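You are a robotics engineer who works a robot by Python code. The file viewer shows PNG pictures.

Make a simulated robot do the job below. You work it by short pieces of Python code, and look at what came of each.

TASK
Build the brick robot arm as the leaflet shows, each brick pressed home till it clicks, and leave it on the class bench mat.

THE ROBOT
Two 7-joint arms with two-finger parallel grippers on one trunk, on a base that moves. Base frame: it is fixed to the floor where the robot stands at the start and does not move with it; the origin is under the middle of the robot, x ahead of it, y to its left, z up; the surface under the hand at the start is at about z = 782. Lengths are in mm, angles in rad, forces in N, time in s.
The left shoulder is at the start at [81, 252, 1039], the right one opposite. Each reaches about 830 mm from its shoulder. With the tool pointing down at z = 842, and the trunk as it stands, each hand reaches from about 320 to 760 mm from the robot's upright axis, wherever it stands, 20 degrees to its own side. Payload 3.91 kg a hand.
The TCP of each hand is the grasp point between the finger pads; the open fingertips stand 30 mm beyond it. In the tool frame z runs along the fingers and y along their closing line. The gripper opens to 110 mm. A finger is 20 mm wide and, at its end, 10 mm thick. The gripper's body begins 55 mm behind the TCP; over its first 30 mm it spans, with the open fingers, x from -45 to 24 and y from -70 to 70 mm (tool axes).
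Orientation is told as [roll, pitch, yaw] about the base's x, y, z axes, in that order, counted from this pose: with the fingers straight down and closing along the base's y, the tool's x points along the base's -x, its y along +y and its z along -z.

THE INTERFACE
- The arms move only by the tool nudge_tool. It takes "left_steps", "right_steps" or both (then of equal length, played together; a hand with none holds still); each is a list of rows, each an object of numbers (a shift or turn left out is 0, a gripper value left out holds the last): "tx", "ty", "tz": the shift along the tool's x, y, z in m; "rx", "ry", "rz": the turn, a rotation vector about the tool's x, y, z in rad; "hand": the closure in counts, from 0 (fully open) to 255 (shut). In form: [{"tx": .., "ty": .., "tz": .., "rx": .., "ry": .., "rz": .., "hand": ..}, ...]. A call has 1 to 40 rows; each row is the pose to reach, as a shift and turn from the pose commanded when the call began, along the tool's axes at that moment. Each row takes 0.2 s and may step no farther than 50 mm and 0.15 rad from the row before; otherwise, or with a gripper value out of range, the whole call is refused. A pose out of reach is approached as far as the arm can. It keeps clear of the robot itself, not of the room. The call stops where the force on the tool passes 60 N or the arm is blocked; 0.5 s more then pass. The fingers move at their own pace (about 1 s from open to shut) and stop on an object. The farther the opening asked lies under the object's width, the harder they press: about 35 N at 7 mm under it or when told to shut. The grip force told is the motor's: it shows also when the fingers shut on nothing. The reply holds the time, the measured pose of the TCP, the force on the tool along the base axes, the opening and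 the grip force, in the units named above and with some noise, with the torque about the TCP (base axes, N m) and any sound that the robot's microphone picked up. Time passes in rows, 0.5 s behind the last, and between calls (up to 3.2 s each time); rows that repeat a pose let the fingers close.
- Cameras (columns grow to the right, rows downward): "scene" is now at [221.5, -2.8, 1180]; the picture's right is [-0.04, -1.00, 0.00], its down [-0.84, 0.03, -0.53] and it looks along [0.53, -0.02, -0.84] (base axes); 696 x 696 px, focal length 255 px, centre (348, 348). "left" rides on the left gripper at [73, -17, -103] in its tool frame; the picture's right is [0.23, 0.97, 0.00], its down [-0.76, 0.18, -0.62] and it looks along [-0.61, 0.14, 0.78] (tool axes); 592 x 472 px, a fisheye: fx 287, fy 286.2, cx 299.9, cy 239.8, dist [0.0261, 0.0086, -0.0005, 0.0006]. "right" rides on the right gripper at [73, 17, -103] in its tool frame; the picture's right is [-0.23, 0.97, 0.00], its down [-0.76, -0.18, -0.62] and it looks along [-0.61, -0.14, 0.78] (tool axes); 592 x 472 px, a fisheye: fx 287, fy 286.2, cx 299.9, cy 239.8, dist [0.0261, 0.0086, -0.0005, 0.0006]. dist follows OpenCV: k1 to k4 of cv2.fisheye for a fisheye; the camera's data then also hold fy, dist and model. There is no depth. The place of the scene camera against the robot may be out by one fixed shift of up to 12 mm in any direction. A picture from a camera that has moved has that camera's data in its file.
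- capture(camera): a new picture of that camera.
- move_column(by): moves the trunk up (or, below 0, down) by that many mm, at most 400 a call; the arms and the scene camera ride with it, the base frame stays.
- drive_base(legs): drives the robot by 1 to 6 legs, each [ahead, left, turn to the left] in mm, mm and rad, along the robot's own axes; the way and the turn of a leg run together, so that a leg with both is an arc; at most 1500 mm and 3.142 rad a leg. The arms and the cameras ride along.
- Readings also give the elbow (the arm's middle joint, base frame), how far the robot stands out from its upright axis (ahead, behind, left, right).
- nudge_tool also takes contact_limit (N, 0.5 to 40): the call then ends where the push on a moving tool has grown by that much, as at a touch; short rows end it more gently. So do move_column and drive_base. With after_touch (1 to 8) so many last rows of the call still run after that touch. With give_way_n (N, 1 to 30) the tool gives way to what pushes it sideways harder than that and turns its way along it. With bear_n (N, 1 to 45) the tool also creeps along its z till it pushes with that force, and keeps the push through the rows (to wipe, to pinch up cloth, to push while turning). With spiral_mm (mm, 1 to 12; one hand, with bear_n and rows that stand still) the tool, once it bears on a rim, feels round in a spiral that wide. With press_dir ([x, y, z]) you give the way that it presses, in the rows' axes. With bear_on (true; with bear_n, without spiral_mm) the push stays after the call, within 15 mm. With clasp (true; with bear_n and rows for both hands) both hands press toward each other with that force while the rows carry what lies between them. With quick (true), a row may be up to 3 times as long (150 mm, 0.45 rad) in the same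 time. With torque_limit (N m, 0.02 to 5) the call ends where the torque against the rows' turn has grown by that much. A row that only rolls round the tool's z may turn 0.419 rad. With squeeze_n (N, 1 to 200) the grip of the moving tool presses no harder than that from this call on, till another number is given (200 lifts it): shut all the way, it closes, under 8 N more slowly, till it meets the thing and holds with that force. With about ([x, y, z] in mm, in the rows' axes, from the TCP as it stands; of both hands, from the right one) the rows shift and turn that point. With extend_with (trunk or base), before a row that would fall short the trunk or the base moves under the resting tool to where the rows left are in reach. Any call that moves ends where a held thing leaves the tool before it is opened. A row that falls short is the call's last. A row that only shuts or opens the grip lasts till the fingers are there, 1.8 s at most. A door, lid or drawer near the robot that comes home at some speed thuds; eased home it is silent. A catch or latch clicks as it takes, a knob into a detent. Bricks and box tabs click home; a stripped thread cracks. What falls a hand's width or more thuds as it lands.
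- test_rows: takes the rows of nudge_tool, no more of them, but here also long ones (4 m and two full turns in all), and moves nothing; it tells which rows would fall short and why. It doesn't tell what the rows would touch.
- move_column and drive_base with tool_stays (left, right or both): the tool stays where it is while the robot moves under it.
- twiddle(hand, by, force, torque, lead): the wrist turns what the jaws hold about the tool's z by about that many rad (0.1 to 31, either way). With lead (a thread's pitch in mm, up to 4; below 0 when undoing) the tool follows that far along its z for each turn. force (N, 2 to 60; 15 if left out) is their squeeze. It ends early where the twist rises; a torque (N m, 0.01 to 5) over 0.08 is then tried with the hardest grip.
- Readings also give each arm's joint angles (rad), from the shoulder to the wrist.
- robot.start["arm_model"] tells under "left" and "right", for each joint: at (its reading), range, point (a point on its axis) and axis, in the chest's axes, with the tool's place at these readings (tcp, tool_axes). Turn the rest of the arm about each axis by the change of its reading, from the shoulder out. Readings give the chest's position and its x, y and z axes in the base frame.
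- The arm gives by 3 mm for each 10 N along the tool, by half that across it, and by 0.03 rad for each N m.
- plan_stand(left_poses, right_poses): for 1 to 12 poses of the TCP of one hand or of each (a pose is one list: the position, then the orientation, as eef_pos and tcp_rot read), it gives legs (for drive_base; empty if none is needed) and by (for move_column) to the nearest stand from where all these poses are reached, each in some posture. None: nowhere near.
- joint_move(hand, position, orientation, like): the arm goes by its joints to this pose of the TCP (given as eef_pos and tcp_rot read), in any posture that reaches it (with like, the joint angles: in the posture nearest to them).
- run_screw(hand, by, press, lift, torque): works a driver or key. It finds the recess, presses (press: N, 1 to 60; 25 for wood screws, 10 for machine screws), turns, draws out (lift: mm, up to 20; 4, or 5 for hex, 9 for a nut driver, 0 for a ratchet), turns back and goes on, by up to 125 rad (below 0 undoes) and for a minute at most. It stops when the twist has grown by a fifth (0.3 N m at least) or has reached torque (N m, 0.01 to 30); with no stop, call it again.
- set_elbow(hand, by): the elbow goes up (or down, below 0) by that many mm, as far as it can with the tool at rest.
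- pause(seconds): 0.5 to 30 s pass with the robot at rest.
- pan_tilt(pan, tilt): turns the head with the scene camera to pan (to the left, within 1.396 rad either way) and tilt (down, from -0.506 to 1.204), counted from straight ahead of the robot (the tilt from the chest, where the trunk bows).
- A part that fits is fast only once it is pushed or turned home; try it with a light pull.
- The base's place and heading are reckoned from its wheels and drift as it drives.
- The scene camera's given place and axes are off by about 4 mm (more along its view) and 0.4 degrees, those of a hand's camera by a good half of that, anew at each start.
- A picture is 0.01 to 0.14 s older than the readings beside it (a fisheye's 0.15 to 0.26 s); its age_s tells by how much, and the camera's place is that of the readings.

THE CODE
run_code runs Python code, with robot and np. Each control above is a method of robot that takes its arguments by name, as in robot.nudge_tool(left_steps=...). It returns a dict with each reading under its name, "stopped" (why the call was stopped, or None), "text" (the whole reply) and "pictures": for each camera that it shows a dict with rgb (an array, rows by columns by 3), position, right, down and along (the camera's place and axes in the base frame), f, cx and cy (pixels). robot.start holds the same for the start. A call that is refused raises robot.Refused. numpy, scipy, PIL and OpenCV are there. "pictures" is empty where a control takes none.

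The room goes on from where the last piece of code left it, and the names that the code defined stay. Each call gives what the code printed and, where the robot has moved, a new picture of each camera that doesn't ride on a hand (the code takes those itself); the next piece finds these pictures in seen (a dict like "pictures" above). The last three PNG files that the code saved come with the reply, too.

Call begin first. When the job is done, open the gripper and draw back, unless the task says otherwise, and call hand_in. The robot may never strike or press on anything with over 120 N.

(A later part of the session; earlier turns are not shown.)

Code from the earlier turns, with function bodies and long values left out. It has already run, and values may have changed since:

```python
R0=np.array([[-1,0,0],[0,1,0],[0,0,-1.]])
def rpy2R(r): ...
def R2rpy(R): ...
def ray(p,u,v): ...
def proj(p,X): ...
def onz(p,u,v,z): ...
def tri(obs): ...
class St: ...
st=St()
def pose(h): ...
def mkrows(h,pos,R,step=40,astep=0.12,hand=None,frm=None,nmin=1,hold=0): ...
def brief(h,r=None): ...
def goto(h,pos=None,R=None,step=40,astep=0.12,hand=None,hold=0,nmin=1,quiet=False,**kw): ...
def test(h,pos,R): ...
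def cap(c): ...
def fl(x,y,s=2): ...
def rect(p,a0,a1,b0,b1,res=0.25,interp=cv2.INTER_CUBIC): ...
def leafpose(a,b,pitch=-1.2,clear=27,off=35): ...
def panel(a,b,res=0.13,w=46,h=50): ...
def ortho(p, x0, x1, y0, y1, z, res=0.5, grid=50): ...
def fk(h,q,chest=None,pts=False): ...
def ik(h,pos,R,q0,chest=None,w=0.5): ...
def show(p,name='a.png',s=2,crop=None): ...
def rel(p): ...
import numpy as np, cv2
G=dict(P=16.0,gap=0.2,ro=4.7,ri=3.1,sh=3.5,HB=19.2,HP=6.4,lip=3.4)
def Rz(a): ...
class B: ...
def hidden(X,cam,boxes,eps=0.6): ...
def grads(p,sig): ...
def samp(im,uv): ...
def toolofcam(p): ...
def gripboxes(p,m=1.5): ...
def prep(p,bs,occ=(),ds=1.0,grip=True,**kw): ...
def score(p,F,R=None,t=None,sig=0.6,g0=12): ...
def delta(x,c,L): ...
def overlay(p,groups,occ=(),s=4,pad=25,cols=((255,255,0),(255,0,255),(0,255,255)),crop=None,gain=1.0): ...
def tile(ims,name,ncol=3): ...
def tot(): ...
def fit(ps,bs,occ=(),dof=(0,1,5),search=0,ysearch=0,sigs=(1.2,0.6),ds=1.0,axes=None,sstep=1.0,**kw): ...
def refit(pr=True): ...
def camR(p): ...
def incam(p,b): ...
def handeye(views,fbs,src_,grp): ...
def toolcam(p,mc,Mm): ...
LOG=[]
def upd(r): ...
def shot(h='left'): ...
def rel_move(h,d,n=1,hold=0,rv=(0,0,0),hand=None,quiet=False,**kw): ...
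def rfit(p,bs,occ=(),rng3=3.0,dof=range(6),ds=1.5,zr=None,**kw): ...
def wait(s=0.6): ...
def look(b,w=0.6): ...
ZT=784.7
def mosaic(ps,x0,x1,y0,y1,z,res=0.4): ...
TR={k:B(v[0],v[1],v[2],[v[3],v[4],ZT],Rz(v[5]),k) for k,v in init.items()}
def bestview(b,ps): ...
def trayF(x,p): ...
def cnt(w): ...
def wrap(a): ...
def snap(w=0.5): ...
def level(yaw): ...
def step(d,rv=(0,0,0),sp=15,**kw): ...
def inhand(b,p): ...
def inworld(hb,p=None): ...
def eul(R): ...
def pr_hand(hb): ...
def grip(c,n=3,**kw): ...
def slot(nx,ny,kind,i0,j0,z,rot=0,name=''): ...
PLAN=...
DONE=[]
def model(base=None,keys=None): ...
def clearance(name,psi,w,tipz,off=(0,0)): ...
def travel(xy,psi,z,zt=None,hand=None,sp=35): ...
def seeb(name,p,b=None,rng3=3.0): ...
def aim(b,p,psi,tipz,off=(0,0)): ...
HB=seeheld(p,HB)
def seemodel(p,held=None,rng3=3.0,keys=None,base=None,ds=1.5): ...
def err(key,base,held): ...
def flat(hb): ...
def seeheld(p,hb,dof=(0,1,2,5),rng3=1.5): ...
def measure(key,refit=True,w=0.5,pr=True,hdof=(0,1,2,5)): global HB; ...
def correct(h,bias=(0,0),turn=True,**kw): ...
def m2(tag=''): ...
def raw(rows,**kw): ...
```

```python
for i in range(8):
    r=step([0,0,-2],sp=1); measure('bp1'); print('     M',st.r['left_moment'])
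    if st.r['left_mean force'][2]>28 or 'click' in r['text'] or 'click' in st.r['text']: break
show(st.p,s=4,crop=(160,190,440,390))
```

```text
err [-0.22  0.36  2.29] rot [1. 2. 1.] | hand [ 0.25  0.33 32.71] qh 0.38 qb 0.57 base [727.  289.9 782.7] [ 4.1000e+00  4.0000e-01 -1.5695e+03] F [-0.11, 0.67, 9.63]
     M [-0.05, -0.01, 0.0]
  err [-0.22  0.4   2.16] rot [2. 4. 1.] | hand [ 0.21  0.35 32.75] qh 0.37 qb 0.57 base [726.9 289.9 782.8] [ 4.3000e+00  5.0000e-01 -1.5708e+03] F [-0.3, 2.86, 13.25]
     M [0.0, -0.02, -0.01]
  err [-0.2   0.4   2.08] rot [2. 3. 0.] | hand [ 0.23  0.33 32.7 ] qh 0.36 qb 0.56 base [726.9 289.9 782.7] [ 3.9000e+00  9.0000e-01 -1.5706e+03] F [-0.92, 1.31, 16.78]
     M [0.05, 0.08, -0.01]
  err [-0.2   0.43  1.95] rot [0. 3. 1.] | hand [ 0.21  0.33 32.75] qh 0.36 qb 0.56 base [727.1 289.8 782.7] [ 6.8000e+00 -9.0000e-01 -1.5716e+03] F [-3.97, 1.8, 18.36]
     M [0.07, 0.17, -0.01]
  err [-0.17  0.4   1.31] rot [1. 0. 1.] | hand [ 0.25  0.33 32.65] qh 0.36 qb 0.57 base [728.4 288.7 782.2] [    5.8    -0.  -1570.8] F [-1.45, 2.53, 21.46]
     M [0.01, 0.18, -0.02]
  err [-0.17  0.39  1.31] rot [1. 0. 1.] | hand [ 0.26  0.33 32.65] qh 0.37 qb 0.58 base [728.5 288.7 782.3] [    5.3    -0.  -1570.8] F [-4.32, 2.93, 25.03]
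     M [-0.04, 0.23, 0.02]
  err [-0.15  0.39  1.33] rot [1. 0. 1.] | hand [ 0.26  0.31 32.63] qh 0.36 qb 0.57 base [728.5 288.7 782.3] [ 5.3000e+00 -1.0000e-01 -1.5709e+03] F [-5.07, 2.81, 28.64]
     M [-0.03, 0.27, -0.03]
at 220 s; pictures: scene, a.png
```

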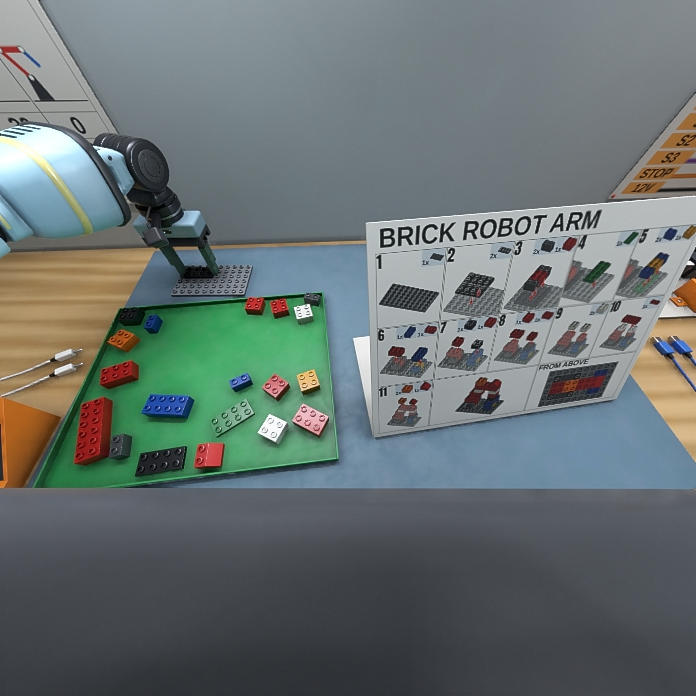

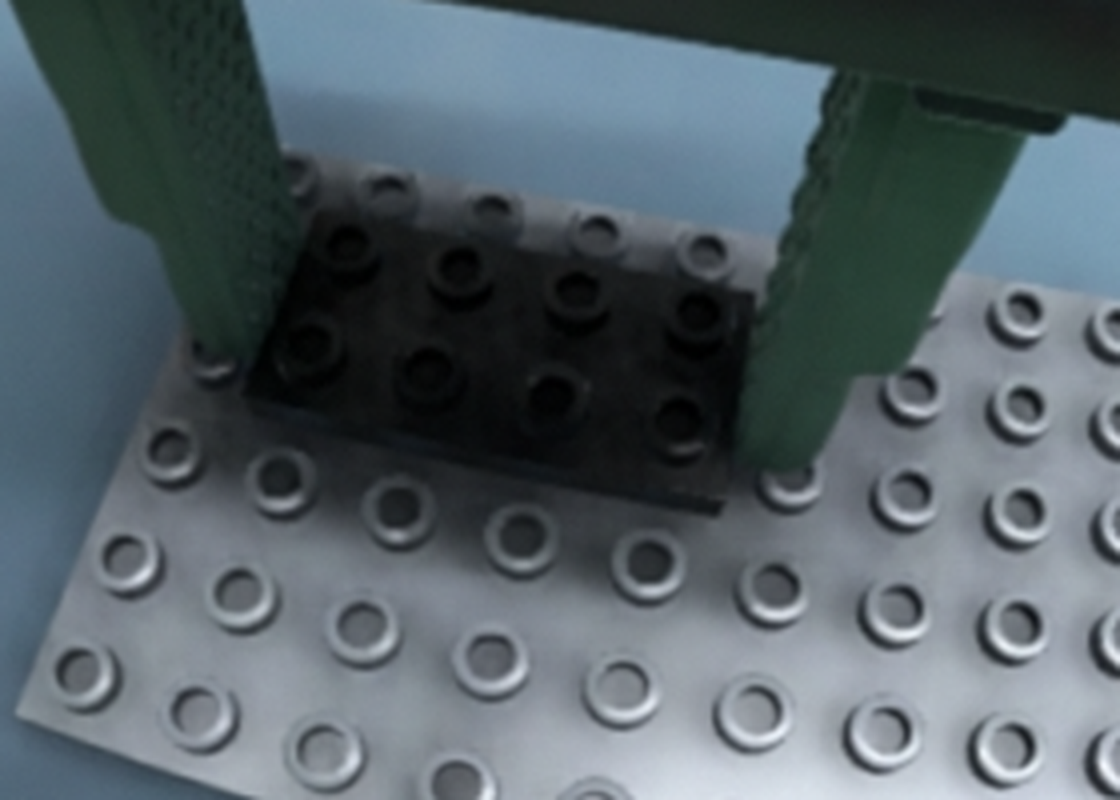

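```python
def Fz(w=0.5):
    wait(w); return st.r['left_mean force'][2]
def unload(target=1.0):
    for i in range(6):
        f=Fz()
        if f<target+1.2: break
        step([0,0,(f-target)/2.2],sp=3)
    return f
print(unload()); measure('bp1',w=0)
grip(cnt(72)); step([0,0,14],sp=5); grip(cnt(38))
p=snap(); base=seemodel(p,st.held); tg=PLAN['bp1'].moved(base.R,base.t)
b=rfit(p,tg,dof=(0,1,2,5),ds=0.7); print('placed',err('bp1',base,b),st.q)
t=p['tcp'][0]; d=tg.t+[0,0,6.4+4.4+30+3]-t; print(d)
step(d); p=snap(); base=seemodel(p,tg); print(base.R.T@(p['tcp'][0]-PLAN['bp1'].moved(base.R,base.t).t))
for i in range(12):
    r=step([0,0,-2],sp=1); f=Fz(); p=snap(0); base=seemodel(p,tg); print(f,(base.R.T@(p['tcp'][0]-PLAN['bp1'].moved(base.R,base.t).t)).round(2),st.r['left_mean force'])
    if f>32 or any('click' in t for t in LOG[-2:]): break
show(st.p,s=4,crop=(160,190,440,390))
```

```text
-0.16
  err [-0.16  0.37  1.37] rot [-2.  0.  1.] | hand [ 0.28  0.31 32.6 ] qh 0.36 qb 0.57 base [729.9 288.6 782.1] [    6.      1.9 -1571.9] F [0.04, -0.08, -0.16]
placed (array([-0.16343258,  0.40771479,  1.3029398 ]), array([ 6.91249444e-07, -4.00526279e-06, -1.37715976e-03])) 0.3452247989508758
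[-0.3402278   0.06534003 -4.68616452]
[ 0.95007037 -0.64350949 43.17205364]
1.08 [ 0.29 -0.53 42.46] [0.37, -0.53, 1.08]
5.33 [ 0.29 -0.56 42.45] [-0.55, -1.13, 5.33]
9.14 [ 0.29 -0.5  42.43] [-2.78, -1.01, 9.14]
13.47 [ 0.28 -0.52 42.41] [-3.08, -0.53, 13.47]
15.65 [ 0.26 -0.66 42.38] [-1.81, -0.12, 15.65]
17.13 [ 0.23 -0.72 41.12] [-2.21, -0.01, 17.13]
   >> heard: click
18.96 [ 0.29 -0.78 40.5 ] [-2.52, 1.5, 18.96]
at 237 s; pictures: scene, a.png
```

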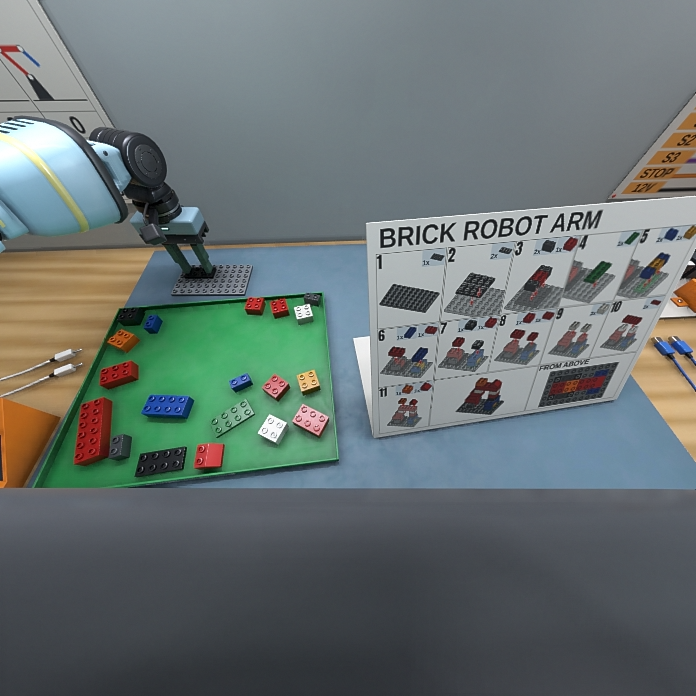

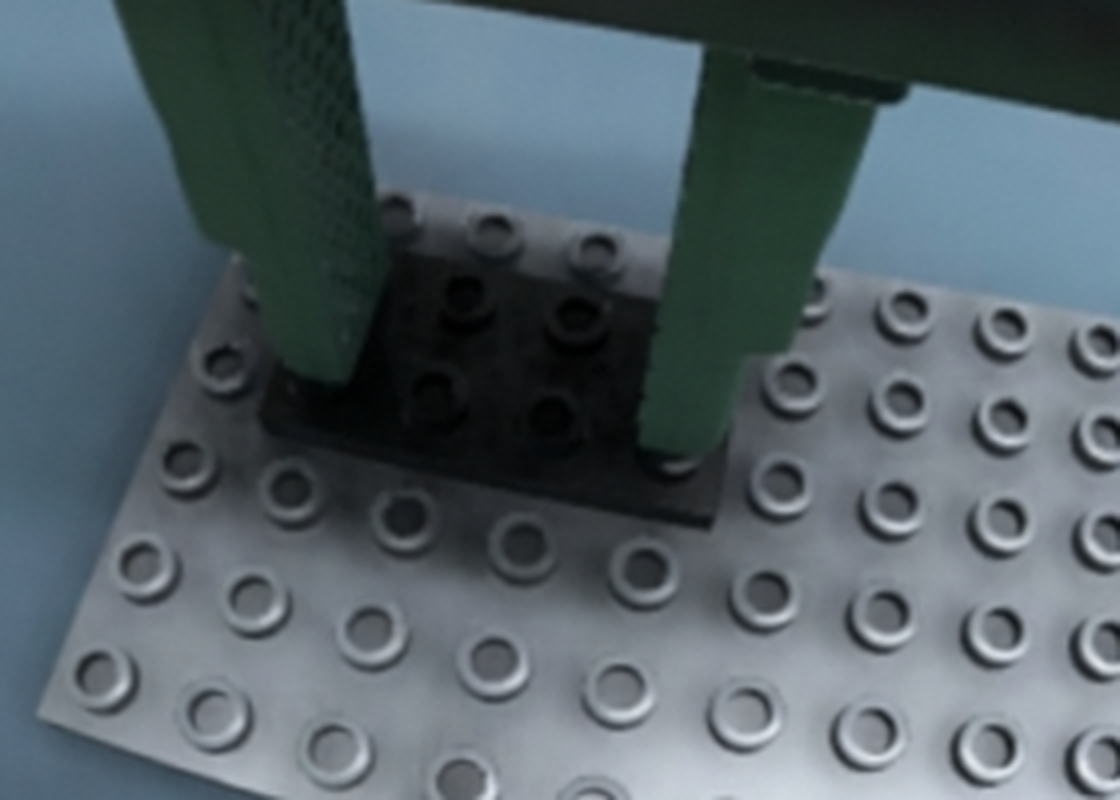

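```python
step([0,0,-2],sp=1); print(Fz()); p=snap(0); base=seemodel(p,tg); print((base.R.T@(p['tcp'][0]-PLAN['bp1'].moved(base.R,base.t).t)).round(2))
step([0,0,12],sp=3); step([0,0,8],sp=8); grip(cnt(90))
p=snap(); CAL=[p]; base=seemodel(p,tg); tg=PLAN['bp1'].moved(base.R,base.t); BASE=base.copy(); BASE.R=Rz(base.yaw); print(BASE.t,BASE.yaw)
for kw in (dict(),dict(ws=0),dict(we=0,wb=0)):
    b=fit(p,tg,dof=(0,1,2,5),ds=0.5,sigs=(0.6,0.6),**kw); print(kw,np.round(err('bp1',base,b)[0],2),st.q)
for g in (0.1,0.2,0.3,0.4,0.5):
    G['gap']=g; b=fit(p,tg,dof=(0,1,2,5),ds=0.5,sigs=(0.6,0.6)); print(g,np.round(err('bp1',base,b)[0],2),round(st.q,3))
G['gap']=0.2
DONE.append('bp1')
tile([overlay(p,[[base],[tg]],s=5,gain=1.6,pad=5)],'a.png')
```

```text
22.35
[ 0.27 -0.77 40.45]
[729.97220384 288.54103022 781.7642645 ] -1.5735557334452905
{} [-0.23  0.41 -0.88] 0.33204550905048674
{'ws': 0} [-0.46  0.93 -1.79] 0.29197710613994254
{'we': 0, 'wb': 0} [-0.04 -0.33  0.43] 0.3860554760667201
0.1 [-0.23  0.41 -0.88] 0.332
0.2 [-0.17  0.2  -0.47] 0.335
0.3 [-0.13  0.02 -0.14] 0.338
0.4 [-0.1  -0.16  0.2 ] 0.339
0.5 [-0.07 -0.33  0.51] 0.339
at 242 s; pictures: scene, a.png
```

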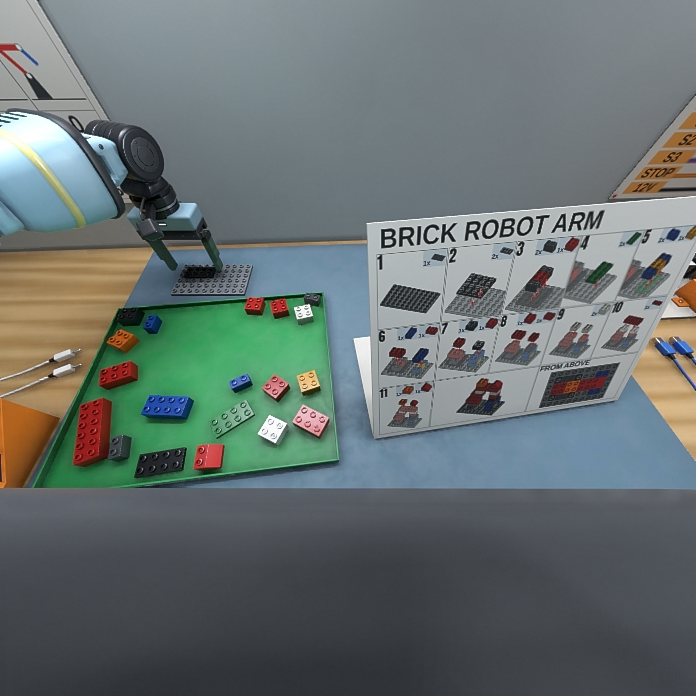

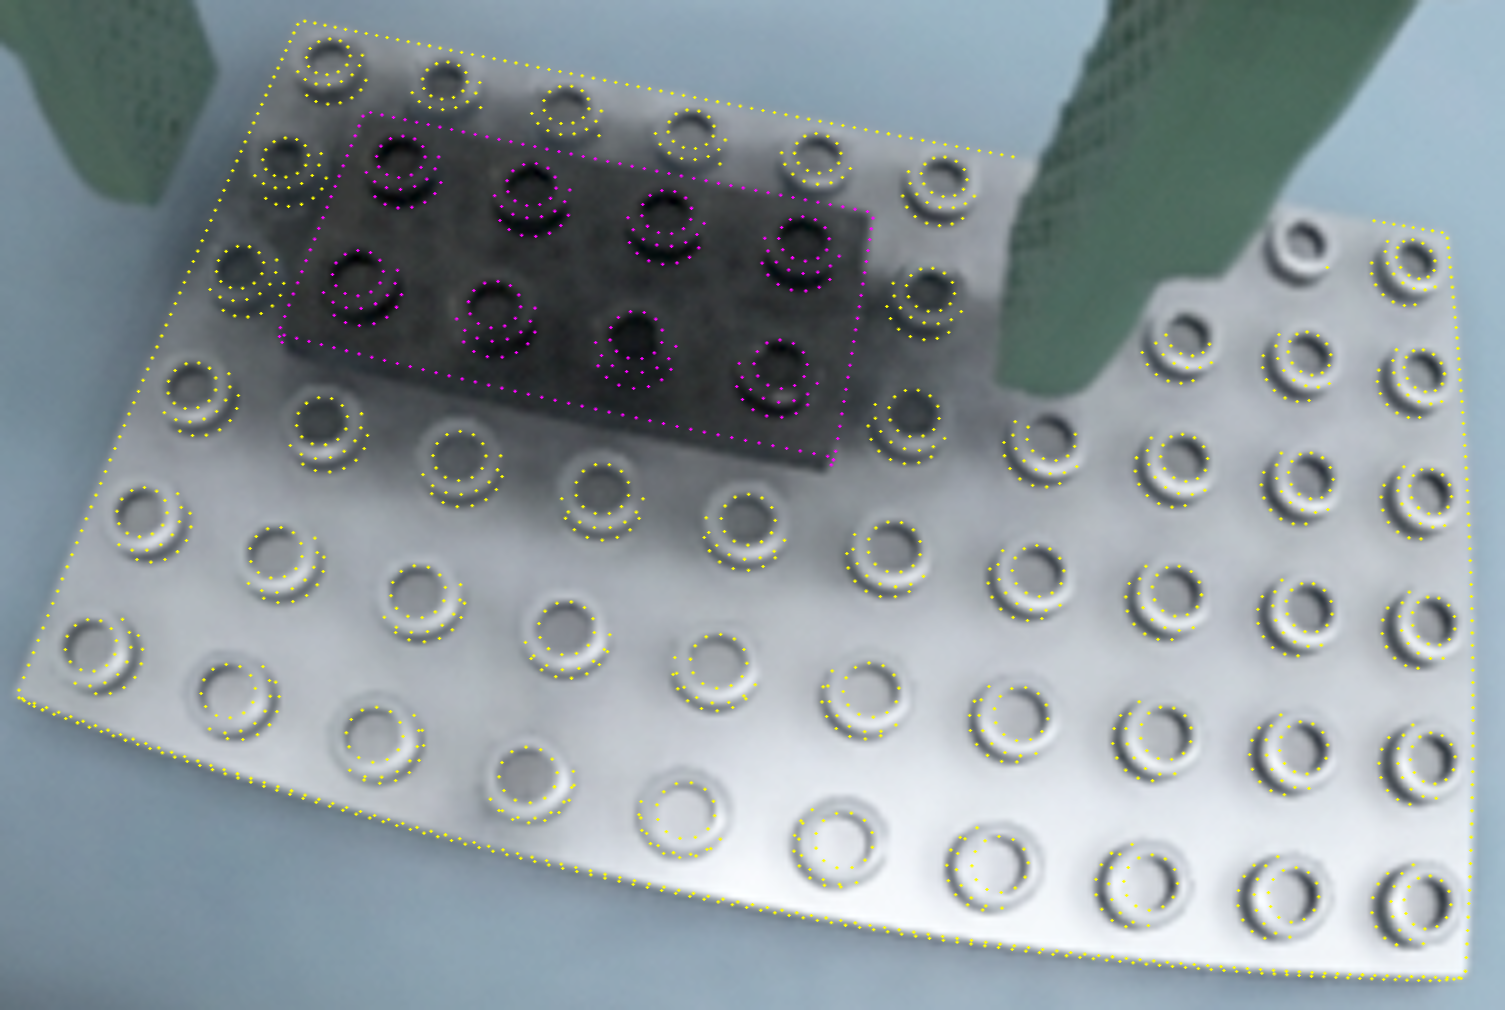

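```python
G['gap']=0.33
def heard(n0,word='click'): return sum(l.count(word) for t in LOG[n0:] for l in t.split('\n') if l.startswith('heard'))
def column(to):
    by=to-st.r['chest position'][2]
    if abs(by)>8:
        r=upd(robot.move_column(by=float(by),tool_stays='left')); print('trunk',r['chest position'],r['left_eef_pos'],r['right_eef_pos'],r['stopped'])
def approach(name,psi,tipz,off=(0,0),margin=7,hover=None):
    """open fingers round the brick; psi is a rough yaw that is snapped to the brick's sides"""
    b=TR[name]; k=round(wrap(psi-b.yaw)/(np.pi/2)); base_psi=psi
    f=lambda b: base_psi+wrap(b.yaw+k*np.pi/2-base_psi)
    st.wid=(b.ny if k%2==0 else b.nx)*16-0.4; psi=f(b); R=rpy2R([0,0,psi])
    travel(b.t-R@np.array([off[0],off[1],0]),psi,ZT+30+(hover or 36),hand=cnt(st.wid+margin))
    p=snap(); b=seeb(name,p,b,rng3=4.5); hb=inhand(b,p); pr_hand(hb)
    if st.q<0.3 or abs(b.t[2]-ZT)>3.5: show(p); raise RuntimeError('poor fit')
    psi=f(b); step(aim(b,p,psi,27,off),level(psi))
    p=snap(); b=seeb(name,p,b); pr_hand(inhand(b,p)); psi=f(b)
    if st.q<0.3 or abs(b.t[2]-ZT)>3.5: show(p); raise RuntimeError('poor fit')
    r=step(aim(b,p,psi,tipz,off),level(psi),sp=4,contact_limit=4)
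    p=snap(); b=seeb(name,p,b); hb=inhand(b,p); pr_hand(hb); st.psi=psi
    if r['stopped'] or abs(st.r['left_mean force'][2])>2: show(p); raise RuntimeError('touched')
    for i in range(2):
        e=aim(b,p,psi,tipz,off)
        if abs(e[2])<0.7 and np.abs(e[:2]).max()<1.3: break
        step(e,contact_limit=4); p=snap(); b=seeb(name,p,b); hb=inhand(b,p); pr_hand(hb)
    TR[name]=b; return hb
def take(name,hb,sq=30,lift=30):
    global HB
    grip(255,squeeze_n=sq); p=snap(); HB=seeheld(p,hb,rng3=2.25); pr_hand(HB)
    if abs(st.r['left_width']-st.wid+0.9)>2: show(p); raise RuntimeError('width')
    step([0,0,lift],sp=8); p=snap(); HB=seeheld(p,HB); pr_hand(HB)
    if st.q<0.28: show(p); raise RuntimeError('poor fit')
    TR.pop(name)
travel([520,280],0.15,900); column(1215)
hb_=approach('blackPA',0.15,3.0,margin=6)
print(st.r['left_joint angles'],st.r['left_elbow']); show(st.p)
```

```text
trunk [88.3, -2.0, 1216.6] [519.1, 279.5, 900.7] [278.7, -500.1, 1075.3] None
   in hand: t [ 1.58 -3.08 65.9 ] rot [ 2.0000e+00 -1.0000e+00 -1.5751e+03] q 0.51 n 599 w 69.8 g 0.1
   in hand: t [ 0.61  0.3  57.6 ] rot [-5.0000e+00  1.1000e+00 -1.5601e+03] q 0.52 n 599 w 69.8 g 0.1
   in hand: t [-0.64  0.7  30.78] rot [    3.     -2.  -1574.4] q 0.51 n 599 w 69.8 g 0.0
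   in hand: t [-0.34 -0.36 32.9 ] rot [    3.     -2.  -1575.8] q 0.51 n 599 w 69.8 g 0.0
[1.644, 1.059, -2.11, 2.325, 0.927, -1.147, 1.609] [287.0, 526.2, 1150.2]
at 255 s; pictures: scene, a.png
```

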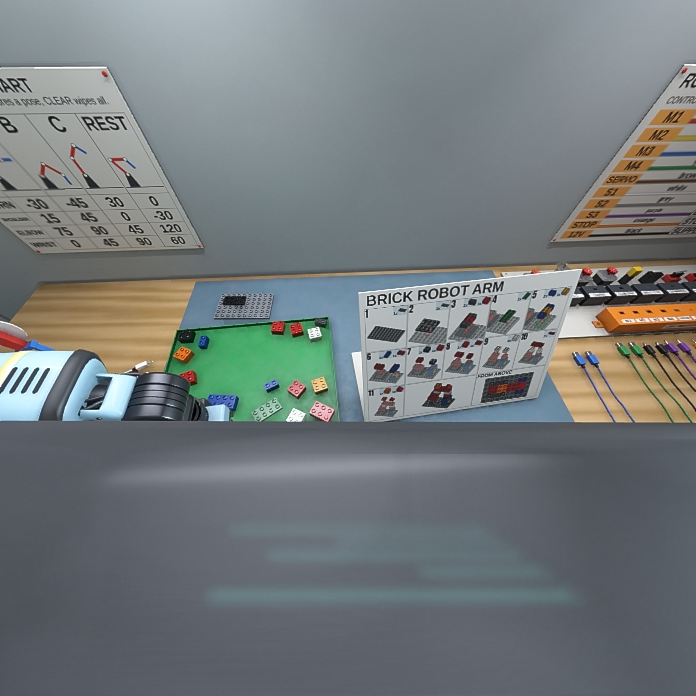

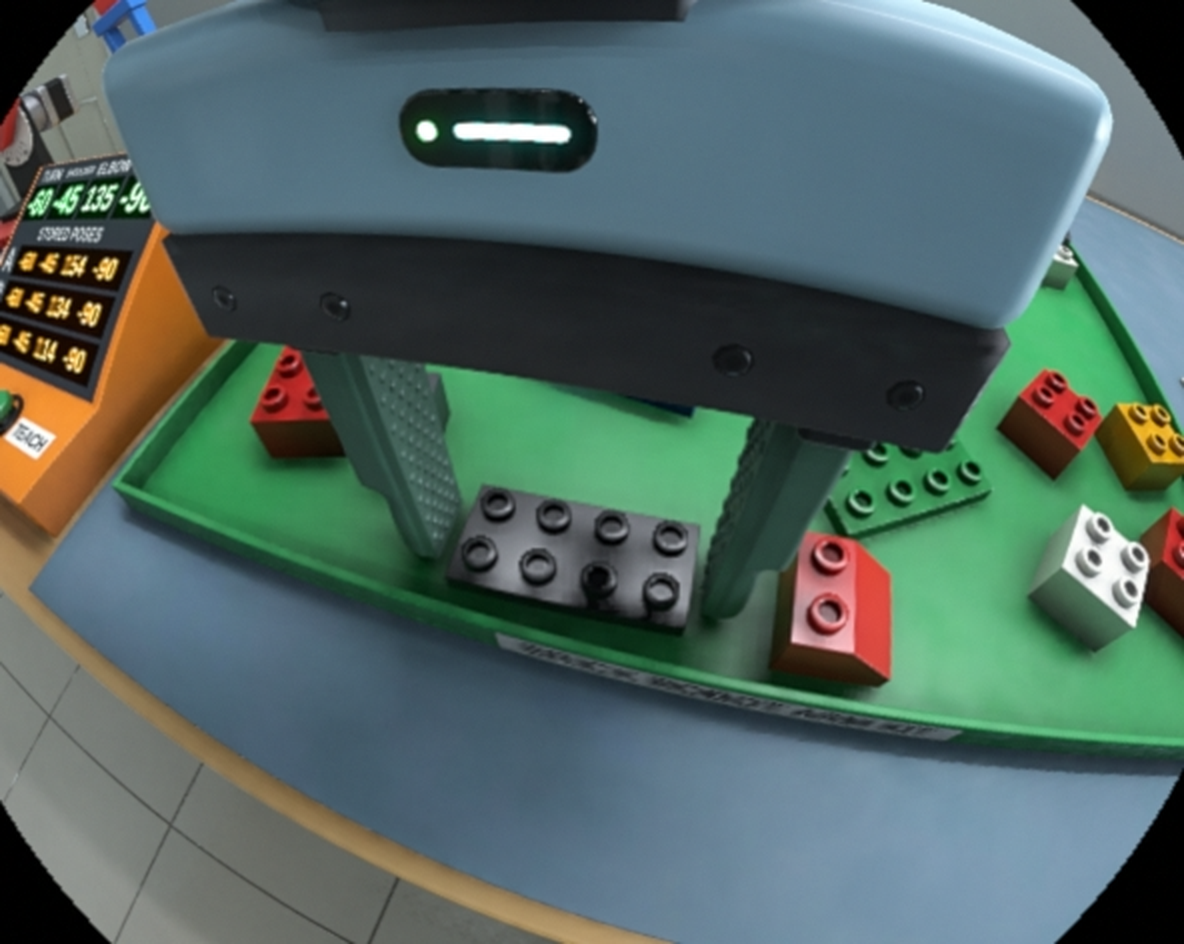

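```python
take('blackPA',hb_)
travel([500,280],0.1,890); column(1065)
def tohover(key,psi,h=20):
    """psi: rough tool yaw"""
    tg=PLAN[key].moved(BASE.R,BASE.t); R=rpy2R([0,0,psi]); e=err(key,BASE,HB.moved(R,np.zeros(3)))[1]; psi=psi-e[2]; R=rpy2R([0,0,psi])
    P=tg.t+[0,0,h]-R@HB.t
    travel(P,psi,P[2]); measure(key)
tohover('bp2',0)
def align(key,h=7.5,tol=0.6,bias=(0,0),n=7):
    for i in range(n):
        if st.qb<0.35 or np.abs(st.d[:2]).max()>7: raise RuntimeError('poor view')
        if np.abs(st.d[:2]-bias).max()<tol and abs(st.d[2]-h)<1.3 and np.abs(st.rv).max()<0.009: return True
        d=st.d.copy()
        if abs(st.d[2]-h)<1.3: st.d[2]=h
        for k in (0,1):
            if abs(st.d[k]-bias[k])<0.45: st.d[k]=bias[k]
        if np.abs(st.rv).max()<0.007: st.rv=st.rv*0
        correct(h,bias,sp=6); measure(key)
    return False
print(align('bp2',h=11,bias=(0,-0.5),tol=0.9))
tile([overlay(st.p,[model(st.base),[st.held]],s=4,gain=1.3)],'a.png')
```

```text
in hand: t [-0.37  0.13 32.8 ] rot [   -0.    -0. -1572.] q 0.51 n 789 w 62.9 g 27.1
   in hand: t [-0.37  0.13 32.79] rot [    0.      0.  -1572.1] q 0.53 n 789 w 62.9 g 27.0
trunk [128.8, -1.4, 1067.0] [498.8, 279.8, 889.5] [278.5, -499.9, 925.7] None
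  err [ 0.02 -0.14 17.55] rot [-4. -1. -4.] | hand [-0.6   0.28 33.44] qh 0.35 qb 0.58 base [730.  288.2 782.2] [ 1.8000e+00 -2.0000e-01 -1.5736e+03] F [-0.09, 0.17, -0.07]
  err [-0.05  0.16 10.76] rot [-3. -0. -5.] | hand [-0.64  0.29 33.47] qh 0.32 qb 0.58 base [728.6 288.8 782.3] [ 1.2000e+00 -6.0000e-01 -1.5738e+03] F [0.1, -0.08, 0.01]
True
at 268 s; pictures: scene, a.png
```

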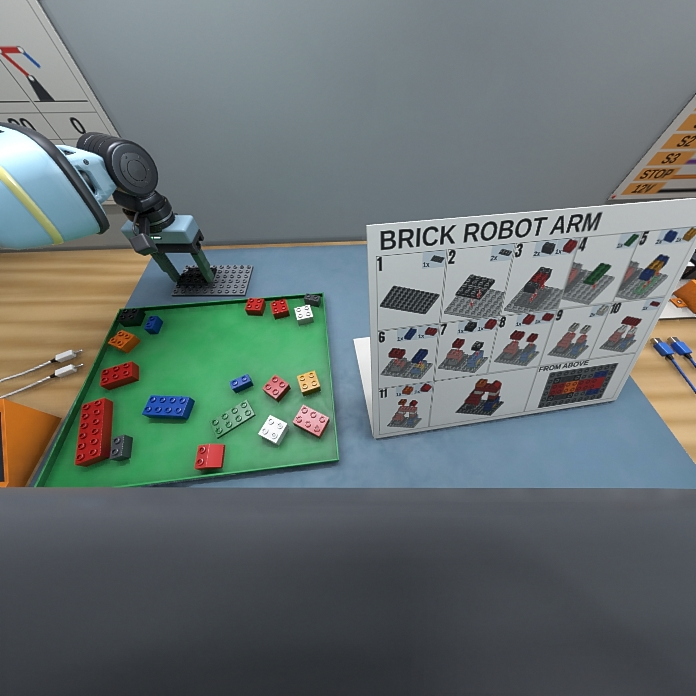

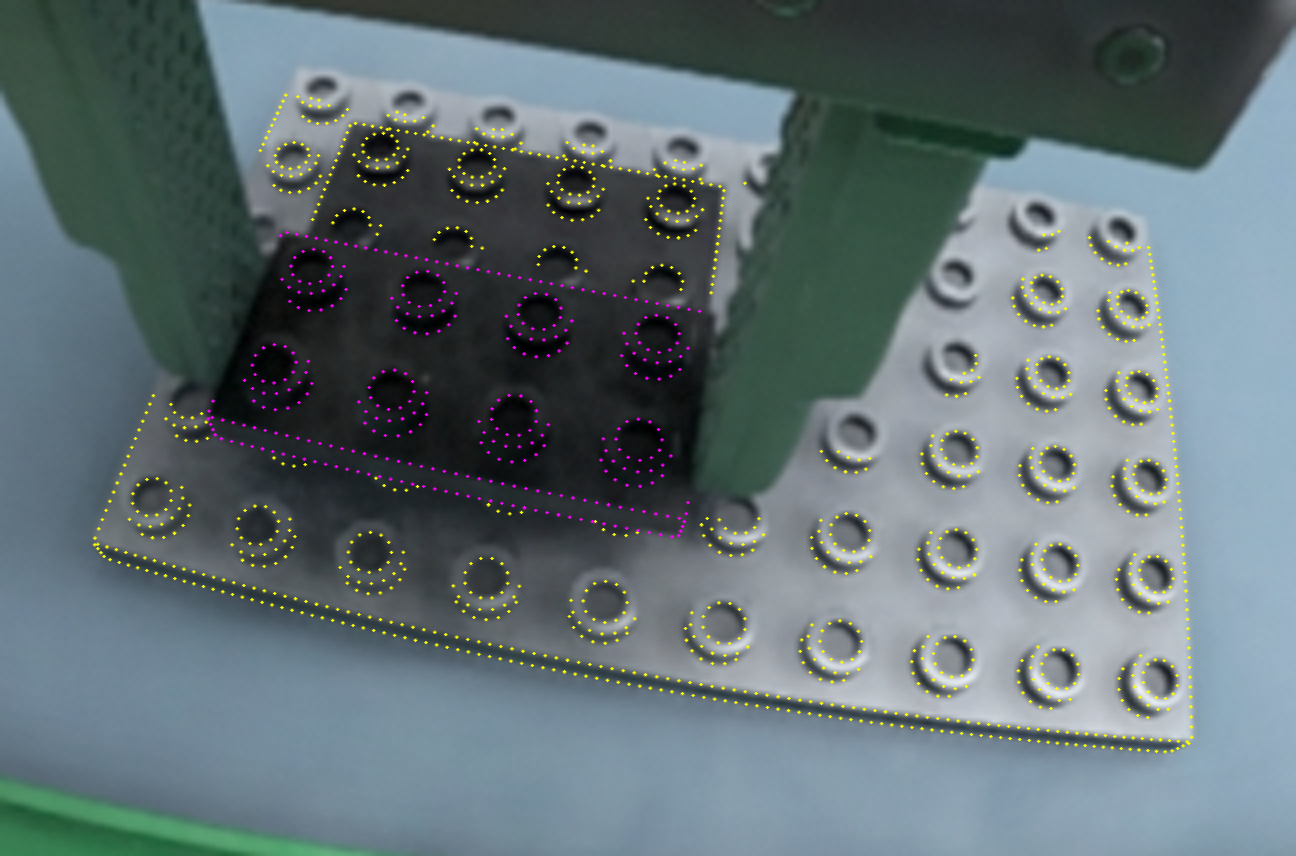

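```python
def seat(key,tol=0.6,n=16,hin=3.35):
    for i in range(n):
        F=st.r['left_mean force'][2]; d=st.d; h=d[2]
        if st.qb<0.35 or np.abs(d[:2]).max()>5: raise RuntimeError('poor view')
        if h<hin and np.abs(d[:2]).max()<0.9: return True
        lat=np.where(np.abs(d[:2])>tol,-d[:2],0.)
        if F<1.0: dz=0 if (lat.any() and h<6.5) else -min(3,max(1,h-3.2))
        elif F>4.5: dz=1.5
        else:
            dz=0 if lat.any() else -1
        step(st.base.R@np.r_[lat,dz],sp=1.5); measure(key,refit=False)
    return False
def push(key,fmax=30,stuck=None,n=14,refit=False):
    n0=len(LOG); hs=[]
    for i in range(n):
        f=st.r['left_mean force'][2]
        step([0,0,-(3 if f<8 and fmax>20 else 2)],sp=1); measure(key,refit=refit); f=st.r['left_mean force'][2]
        if heard(n0): return True
        if f>fmax or (stuck is not None and st.d[2]<stuck): return False
    return False
HB.t=np.array([-0.37,0.13,32.8]); measure('bp2',refit=False,w=0)
correct(7,(0,-0.8),sp=2,contact_limit=3); measure('bp2',refit=False)
ok=seat('bp2'); print(ok)
if ok: print(push('bp2',fmax=24,stuck=1.9))
show(st.p,s=4,crop=(160,190,440,390))
```

```text
err [ 0.11 -0.12 11.43] rot [-3. -0. -5.] | hand [-0.37  0.13 32.8 ] qh 0.00 qb 0.58 base [728.6 288.8 782.3] [ 1.2000e+00 -6.0000e-01 -1.5738e+03] F [0.1, -0.08, 0.01]
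  err [-0.53 -1.36  6.5 ] rot [-4.  0.  3.] | hand [-0.37  0.13 32.8 ] qh 0.00 qb 0.58 base [729.5 289.1 781.4] [ 2.2000e+00 -1.2000e+00 -1.5746e+03] F [-0.06, 0.52, 0.09]
  err [-0.56 -0.29  6.54] rot [-4. -0.  4.] | hand [-0.37  0.13 32.8 ] qh 0.00 qb 0.59 base [730.6 288.1 781.9] [ 1.8000e+00 -8.0000e-01 -1.5746e+03] F [-0.22, 0.12, 0.46]
  err [-0.63 -0.34  4.2 ] rot [-4.  1.  3.] | hand [-0.37  0.13 32.8 ] qh 0.00 qb 0.59 base [729.  289.6 781.8] [    2.1    -1.8 -1574.4] F [0.9, 0.21, 1.14]
  err [-0.44 -0.26  4.1 ] rot [-4.  0.  3.] | hand [-0.37  0.13 32.8 ] qh 0.00 qb 0.58 base [729.2 289.6 781.8] [ 3.600e+00 -1.200e+00 -1.574e+03] F [0.4, 0.18, 0.48]
  err [-0.02  0.18  3.53] rot [-3.  0.  2.] | hand [-0.37  0.13 32.8 ] qh 0.00 qb 0.58 base [729.3 288.7 781. ] [ 2.6000e+00 -1.5000e+00 -1.5727e+03] F [0.37, -0.07, 2.2]
  err [-0.02  0.18  3.42] rot [-2.  1.  2.] | hand [-0.37  0.13 32.8 ] qh 0.00 qb 0.59 base [729.3 288.7 781. ] [    2.     -1.7 -1572.8] F [0.22, 0.62, 4.15]
  err [-0.01  0.18  3.34] rot [-2.  1.  2.] | hand [-0.37  0.13 32.8 ] qh 0.00 qb 0.60 base [729.2 288.6 781. ] [    1.6    -2.  -1573. ] F [-0.17, 0.87, 5.88]
True
  err [-0.02  0.19  3.1 ] rot [-5.  1.  2.] | hand [-0.37  0.13 32.8 ] qh 0.00 qb 0.58 base [729.3 288.7 780.9] [ 2.7000e+00 -2.0000e-01 -1.5729e+03] F [-2.98, 1.76, 11.57]
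  err [-0.01  0.2   2.94] rot [-0.  2.  2.] | hand [-0.37  0.13 32.8 ] qh 0.00 qb 0.59 base [729.8 288.9 782.4] [ 2.0000e-01 -3.8000e+00 -1.5721e+03] F [-1.66, 2.11, 14.31]
  err [-0.01  0.2   2.81] rot [-3.  1.  2.] | hand [-0.37  0.13 32.8 ] qh 0.00 qb 0.60 base [729.9 288.9 782.4] [    2.2    -3.4 -1571.9] F [-4.24, 1.98, 16.34]
  err [-0.    0.22  1.04] rot [-2.  2.  2.] | hand [-0.37  0.13 32.8 ] qh 0.00 qb 0.60 base [729.7 289.1 783. ] [ 1.2000e+00 -3.9000e+00 -1.5718e+03] F [-4.25, 1.85, 16.52]
False
at 280 s; pictures: scene, a.png
```

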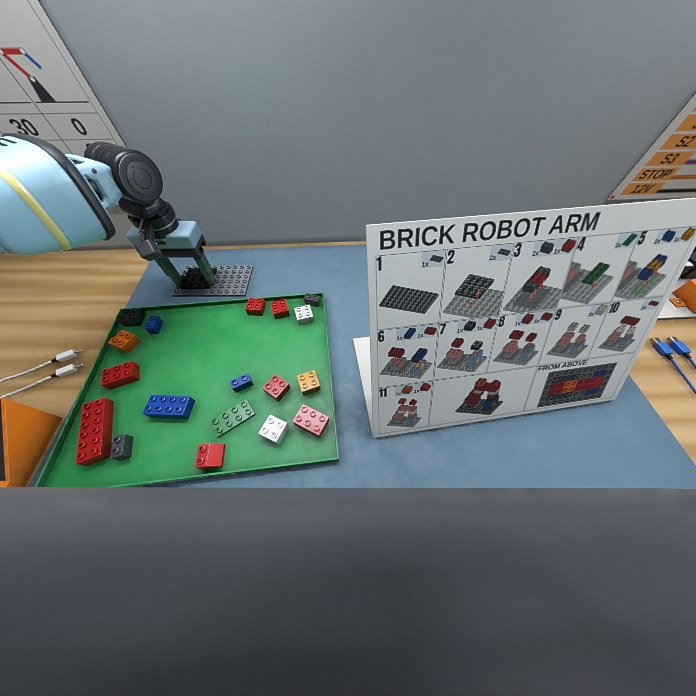

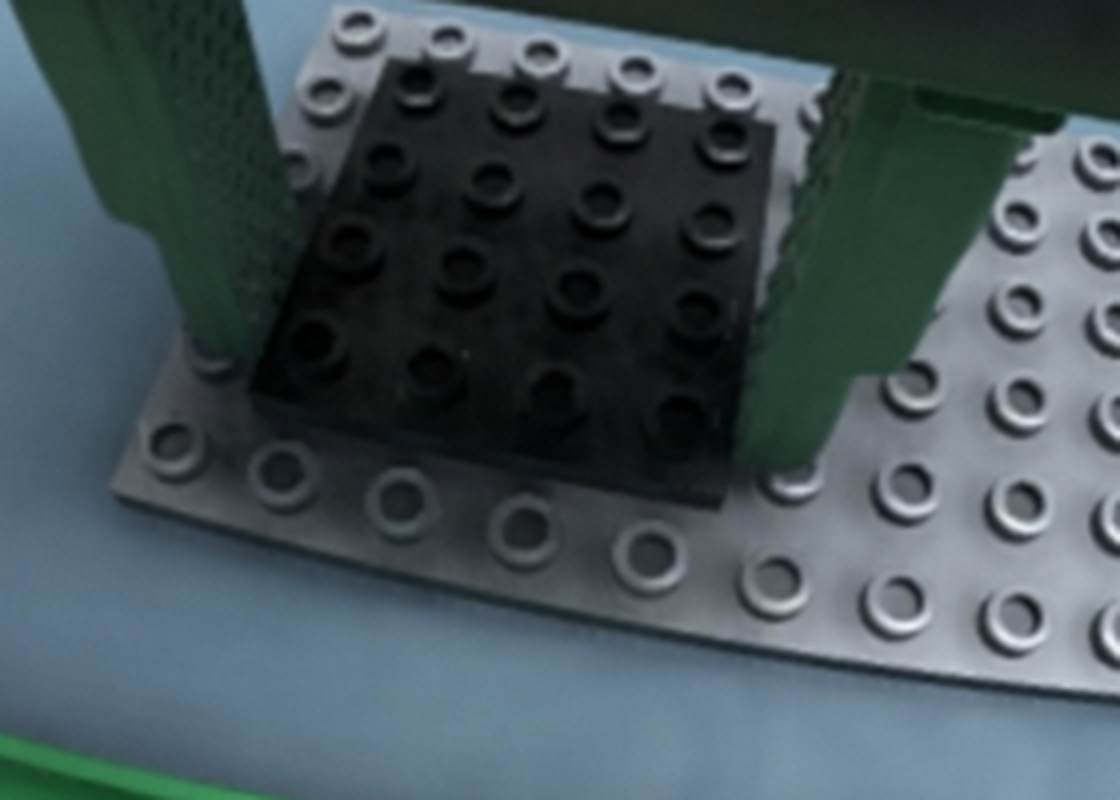

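```python
def tipin(key,w=0.5):
    p=snap(w); base=seemodel(p,PLAN[key].moved(st.base.R,st.base.t) if key not in DONE else None,base=st.base); st.base=base
    tg=PLAN[key].moved(base.R,base.t); e=base.R.T@(p['tcp'][0]+p['tcp'][1]@np.array([0,0.2,30.])-tg.t)-[0,0,tg.h+4.1]
    return e
def presstop(key,opening,off=(0,0),fmax=30,extra=True):
    grip(cnt(opening)); e=tipin(key); print('  tip',e.round(2))
    step(st.base.R@(np.r_[off,2.5]-e),sp=3,contact_limit=4); e=tipin(key); print('  tip',e.round(2))
    if np.abs(e[:2]-off).max()>1.3: step(st.base.R@np.r_[off-e[:2],0]); e=tipin(key); print('  tip',e.round(2))
    n0=len(LOG); got=False
    for i in range(14):
        f=st.r['left_mean force'][2]
        step([0,0,-(3 if f<9 else 2)],sp=1); e=tipin(key); f=st.r['left_mean force'][2]; print('  tip',e.round(2),st.r['left_mean force'])
        if got or f>fmax: break
        if heard(n0):
            got=True
            if not extra: break
    step([0,0,f/2.0+3],sp=3); return got
def check(key,name='a.png',w=100,up=10):
    global BASE
    if up: step([0,0,up],sp=10)
    grip(cnt(w)); p=snap(); CAL.append(p)
    base=seemodel(p,PLAN[key].moved(st.base.R,st.base.t),base=st.base,keys=[k for k in DONE if k!=key]); tg=PLAN[key].moved(base.R,base.t)
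    oc=[o.box() for o in model(base,[k for k in DONE if k!=key])]
    b=fit(p,tg,oc,dof=(0,1,2,5),ds=0.6,sigs=(0.8,0.6)); e=err(key,base,b); print('  seat',key,e[0].round(2),(e[1]*1000).round(0),'q',round(st.q,2),'base',base.t.round(1),eul(base.R))
    BASE=base.copy(); BASE.R=Rz(base.yaw); BASE.t[2]=782; st.base=base
    if key not in DONE: DONE.append(key)
    tile([overlay(p,[model(base)],s=4,gain=1.3,pad=8)],name)
unload(); grip(cnt(71)); step([0,0,14],sp=5)
ok=presstop('bp2',38); print(ok)
if ok: check('bp2')
```

```text
tip [-0.17 -0.11  8.22]
  tip [ 0.17 -0.44  2.15]
  tip [ 0.01 -0.45  0.85] [-0.08, 0.11, 3.62]
  tip [ 0.01 -0.46  0.82] [-1.27, 0.63, 9.0]
  tip [ 0.01 -0.46  0.81] [-1.58, 1.04, 12.02]
  tip [-0.   -0.47  0.76] [-2.86, 1.94, 15.95]
   >> heard: click
  tip [ 0.   -0.46 -0.09] [-2.43, 1.46, 16.09]
  tip [ 0.02 -0.45 -0.18] [-2.96, 1.91, 21.24]
True
  seat bp2 [-0.12  0.2  -0.46] [-0. -0. -2.] q 0.3 base [730.  288.  781.8] [ 2.3000e+00 -1.4000e+00 -1.5721e+03]
at 300 s; pictures: scene, a.png
```

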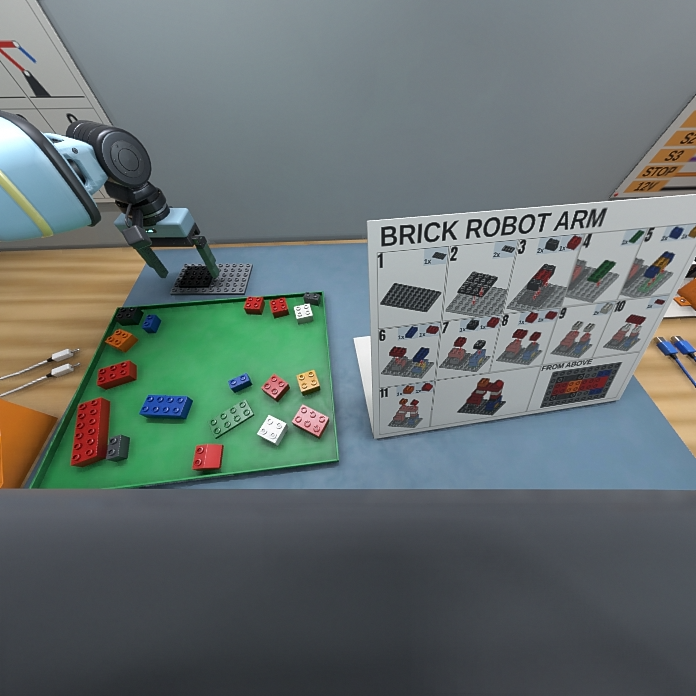

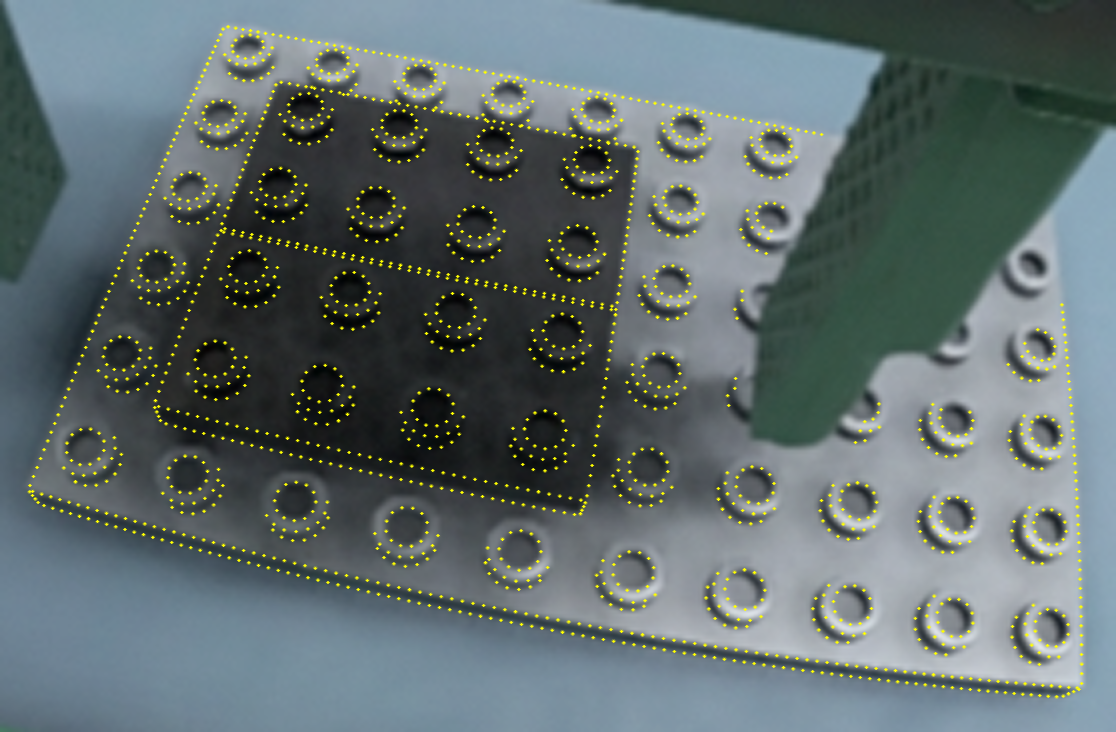

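```python
hb_=approach('red22A',-0.62,8,margin=8)
take('red22A',hb_); pk=st.p
tohover('r1',0,h=18)
tile([overlay(pk,[[inworld(HB,pk)]],s=4,gain=1.3),overlay(st.p,[model(st.base),[st.held]],s=3,gain=1.3,pad=5)],'a.png')
```

```text
in hand: t [-1.21  0.88 65.32] rot [ 4.  -0.   0.8] q 0.49 n 361 w 39.9 g 0.1
   in hand: t [-0.62  0.28 57.  ] rot [ 4.  -0.   1.2] q 0.5 n 361 w 39.9 g 0.1
   in hand: t [ 0.55 -0.2  39.09] rot [-5.   6.  -0.8] q 0.49 n 361 w 39.9 g 0.0
   in hand: t [ 0.56 -0.26 38.12] rot [-5.   6.   1.8] q 0.49 n 361 w 39.9 g 0.1
   in hand: t [1.640e+00 3.000e-02 3.696e+01] rot [ 0.  0. 10.] q 0.47 n 436 w 30.3 g 27.3
   in hand: t [ 0.69  0.46 38.7 ] rot [-0.1 -0.  -5.4] q 0.54 n 450 w 30.3 g 26.8
  err [ 0.27 -0.68 22.38] rot [-6.  2. 16.] | hand [ 1.93  0.04 36.46] qh 0.46 qb 0.54 base [729.7 287.9 783.3] [ 5.0000e+00  2.0000e-01 -1.5729e+03] F [0.18, -0.08, 0.29]
at 317 s; pictures: scene, a.png
```

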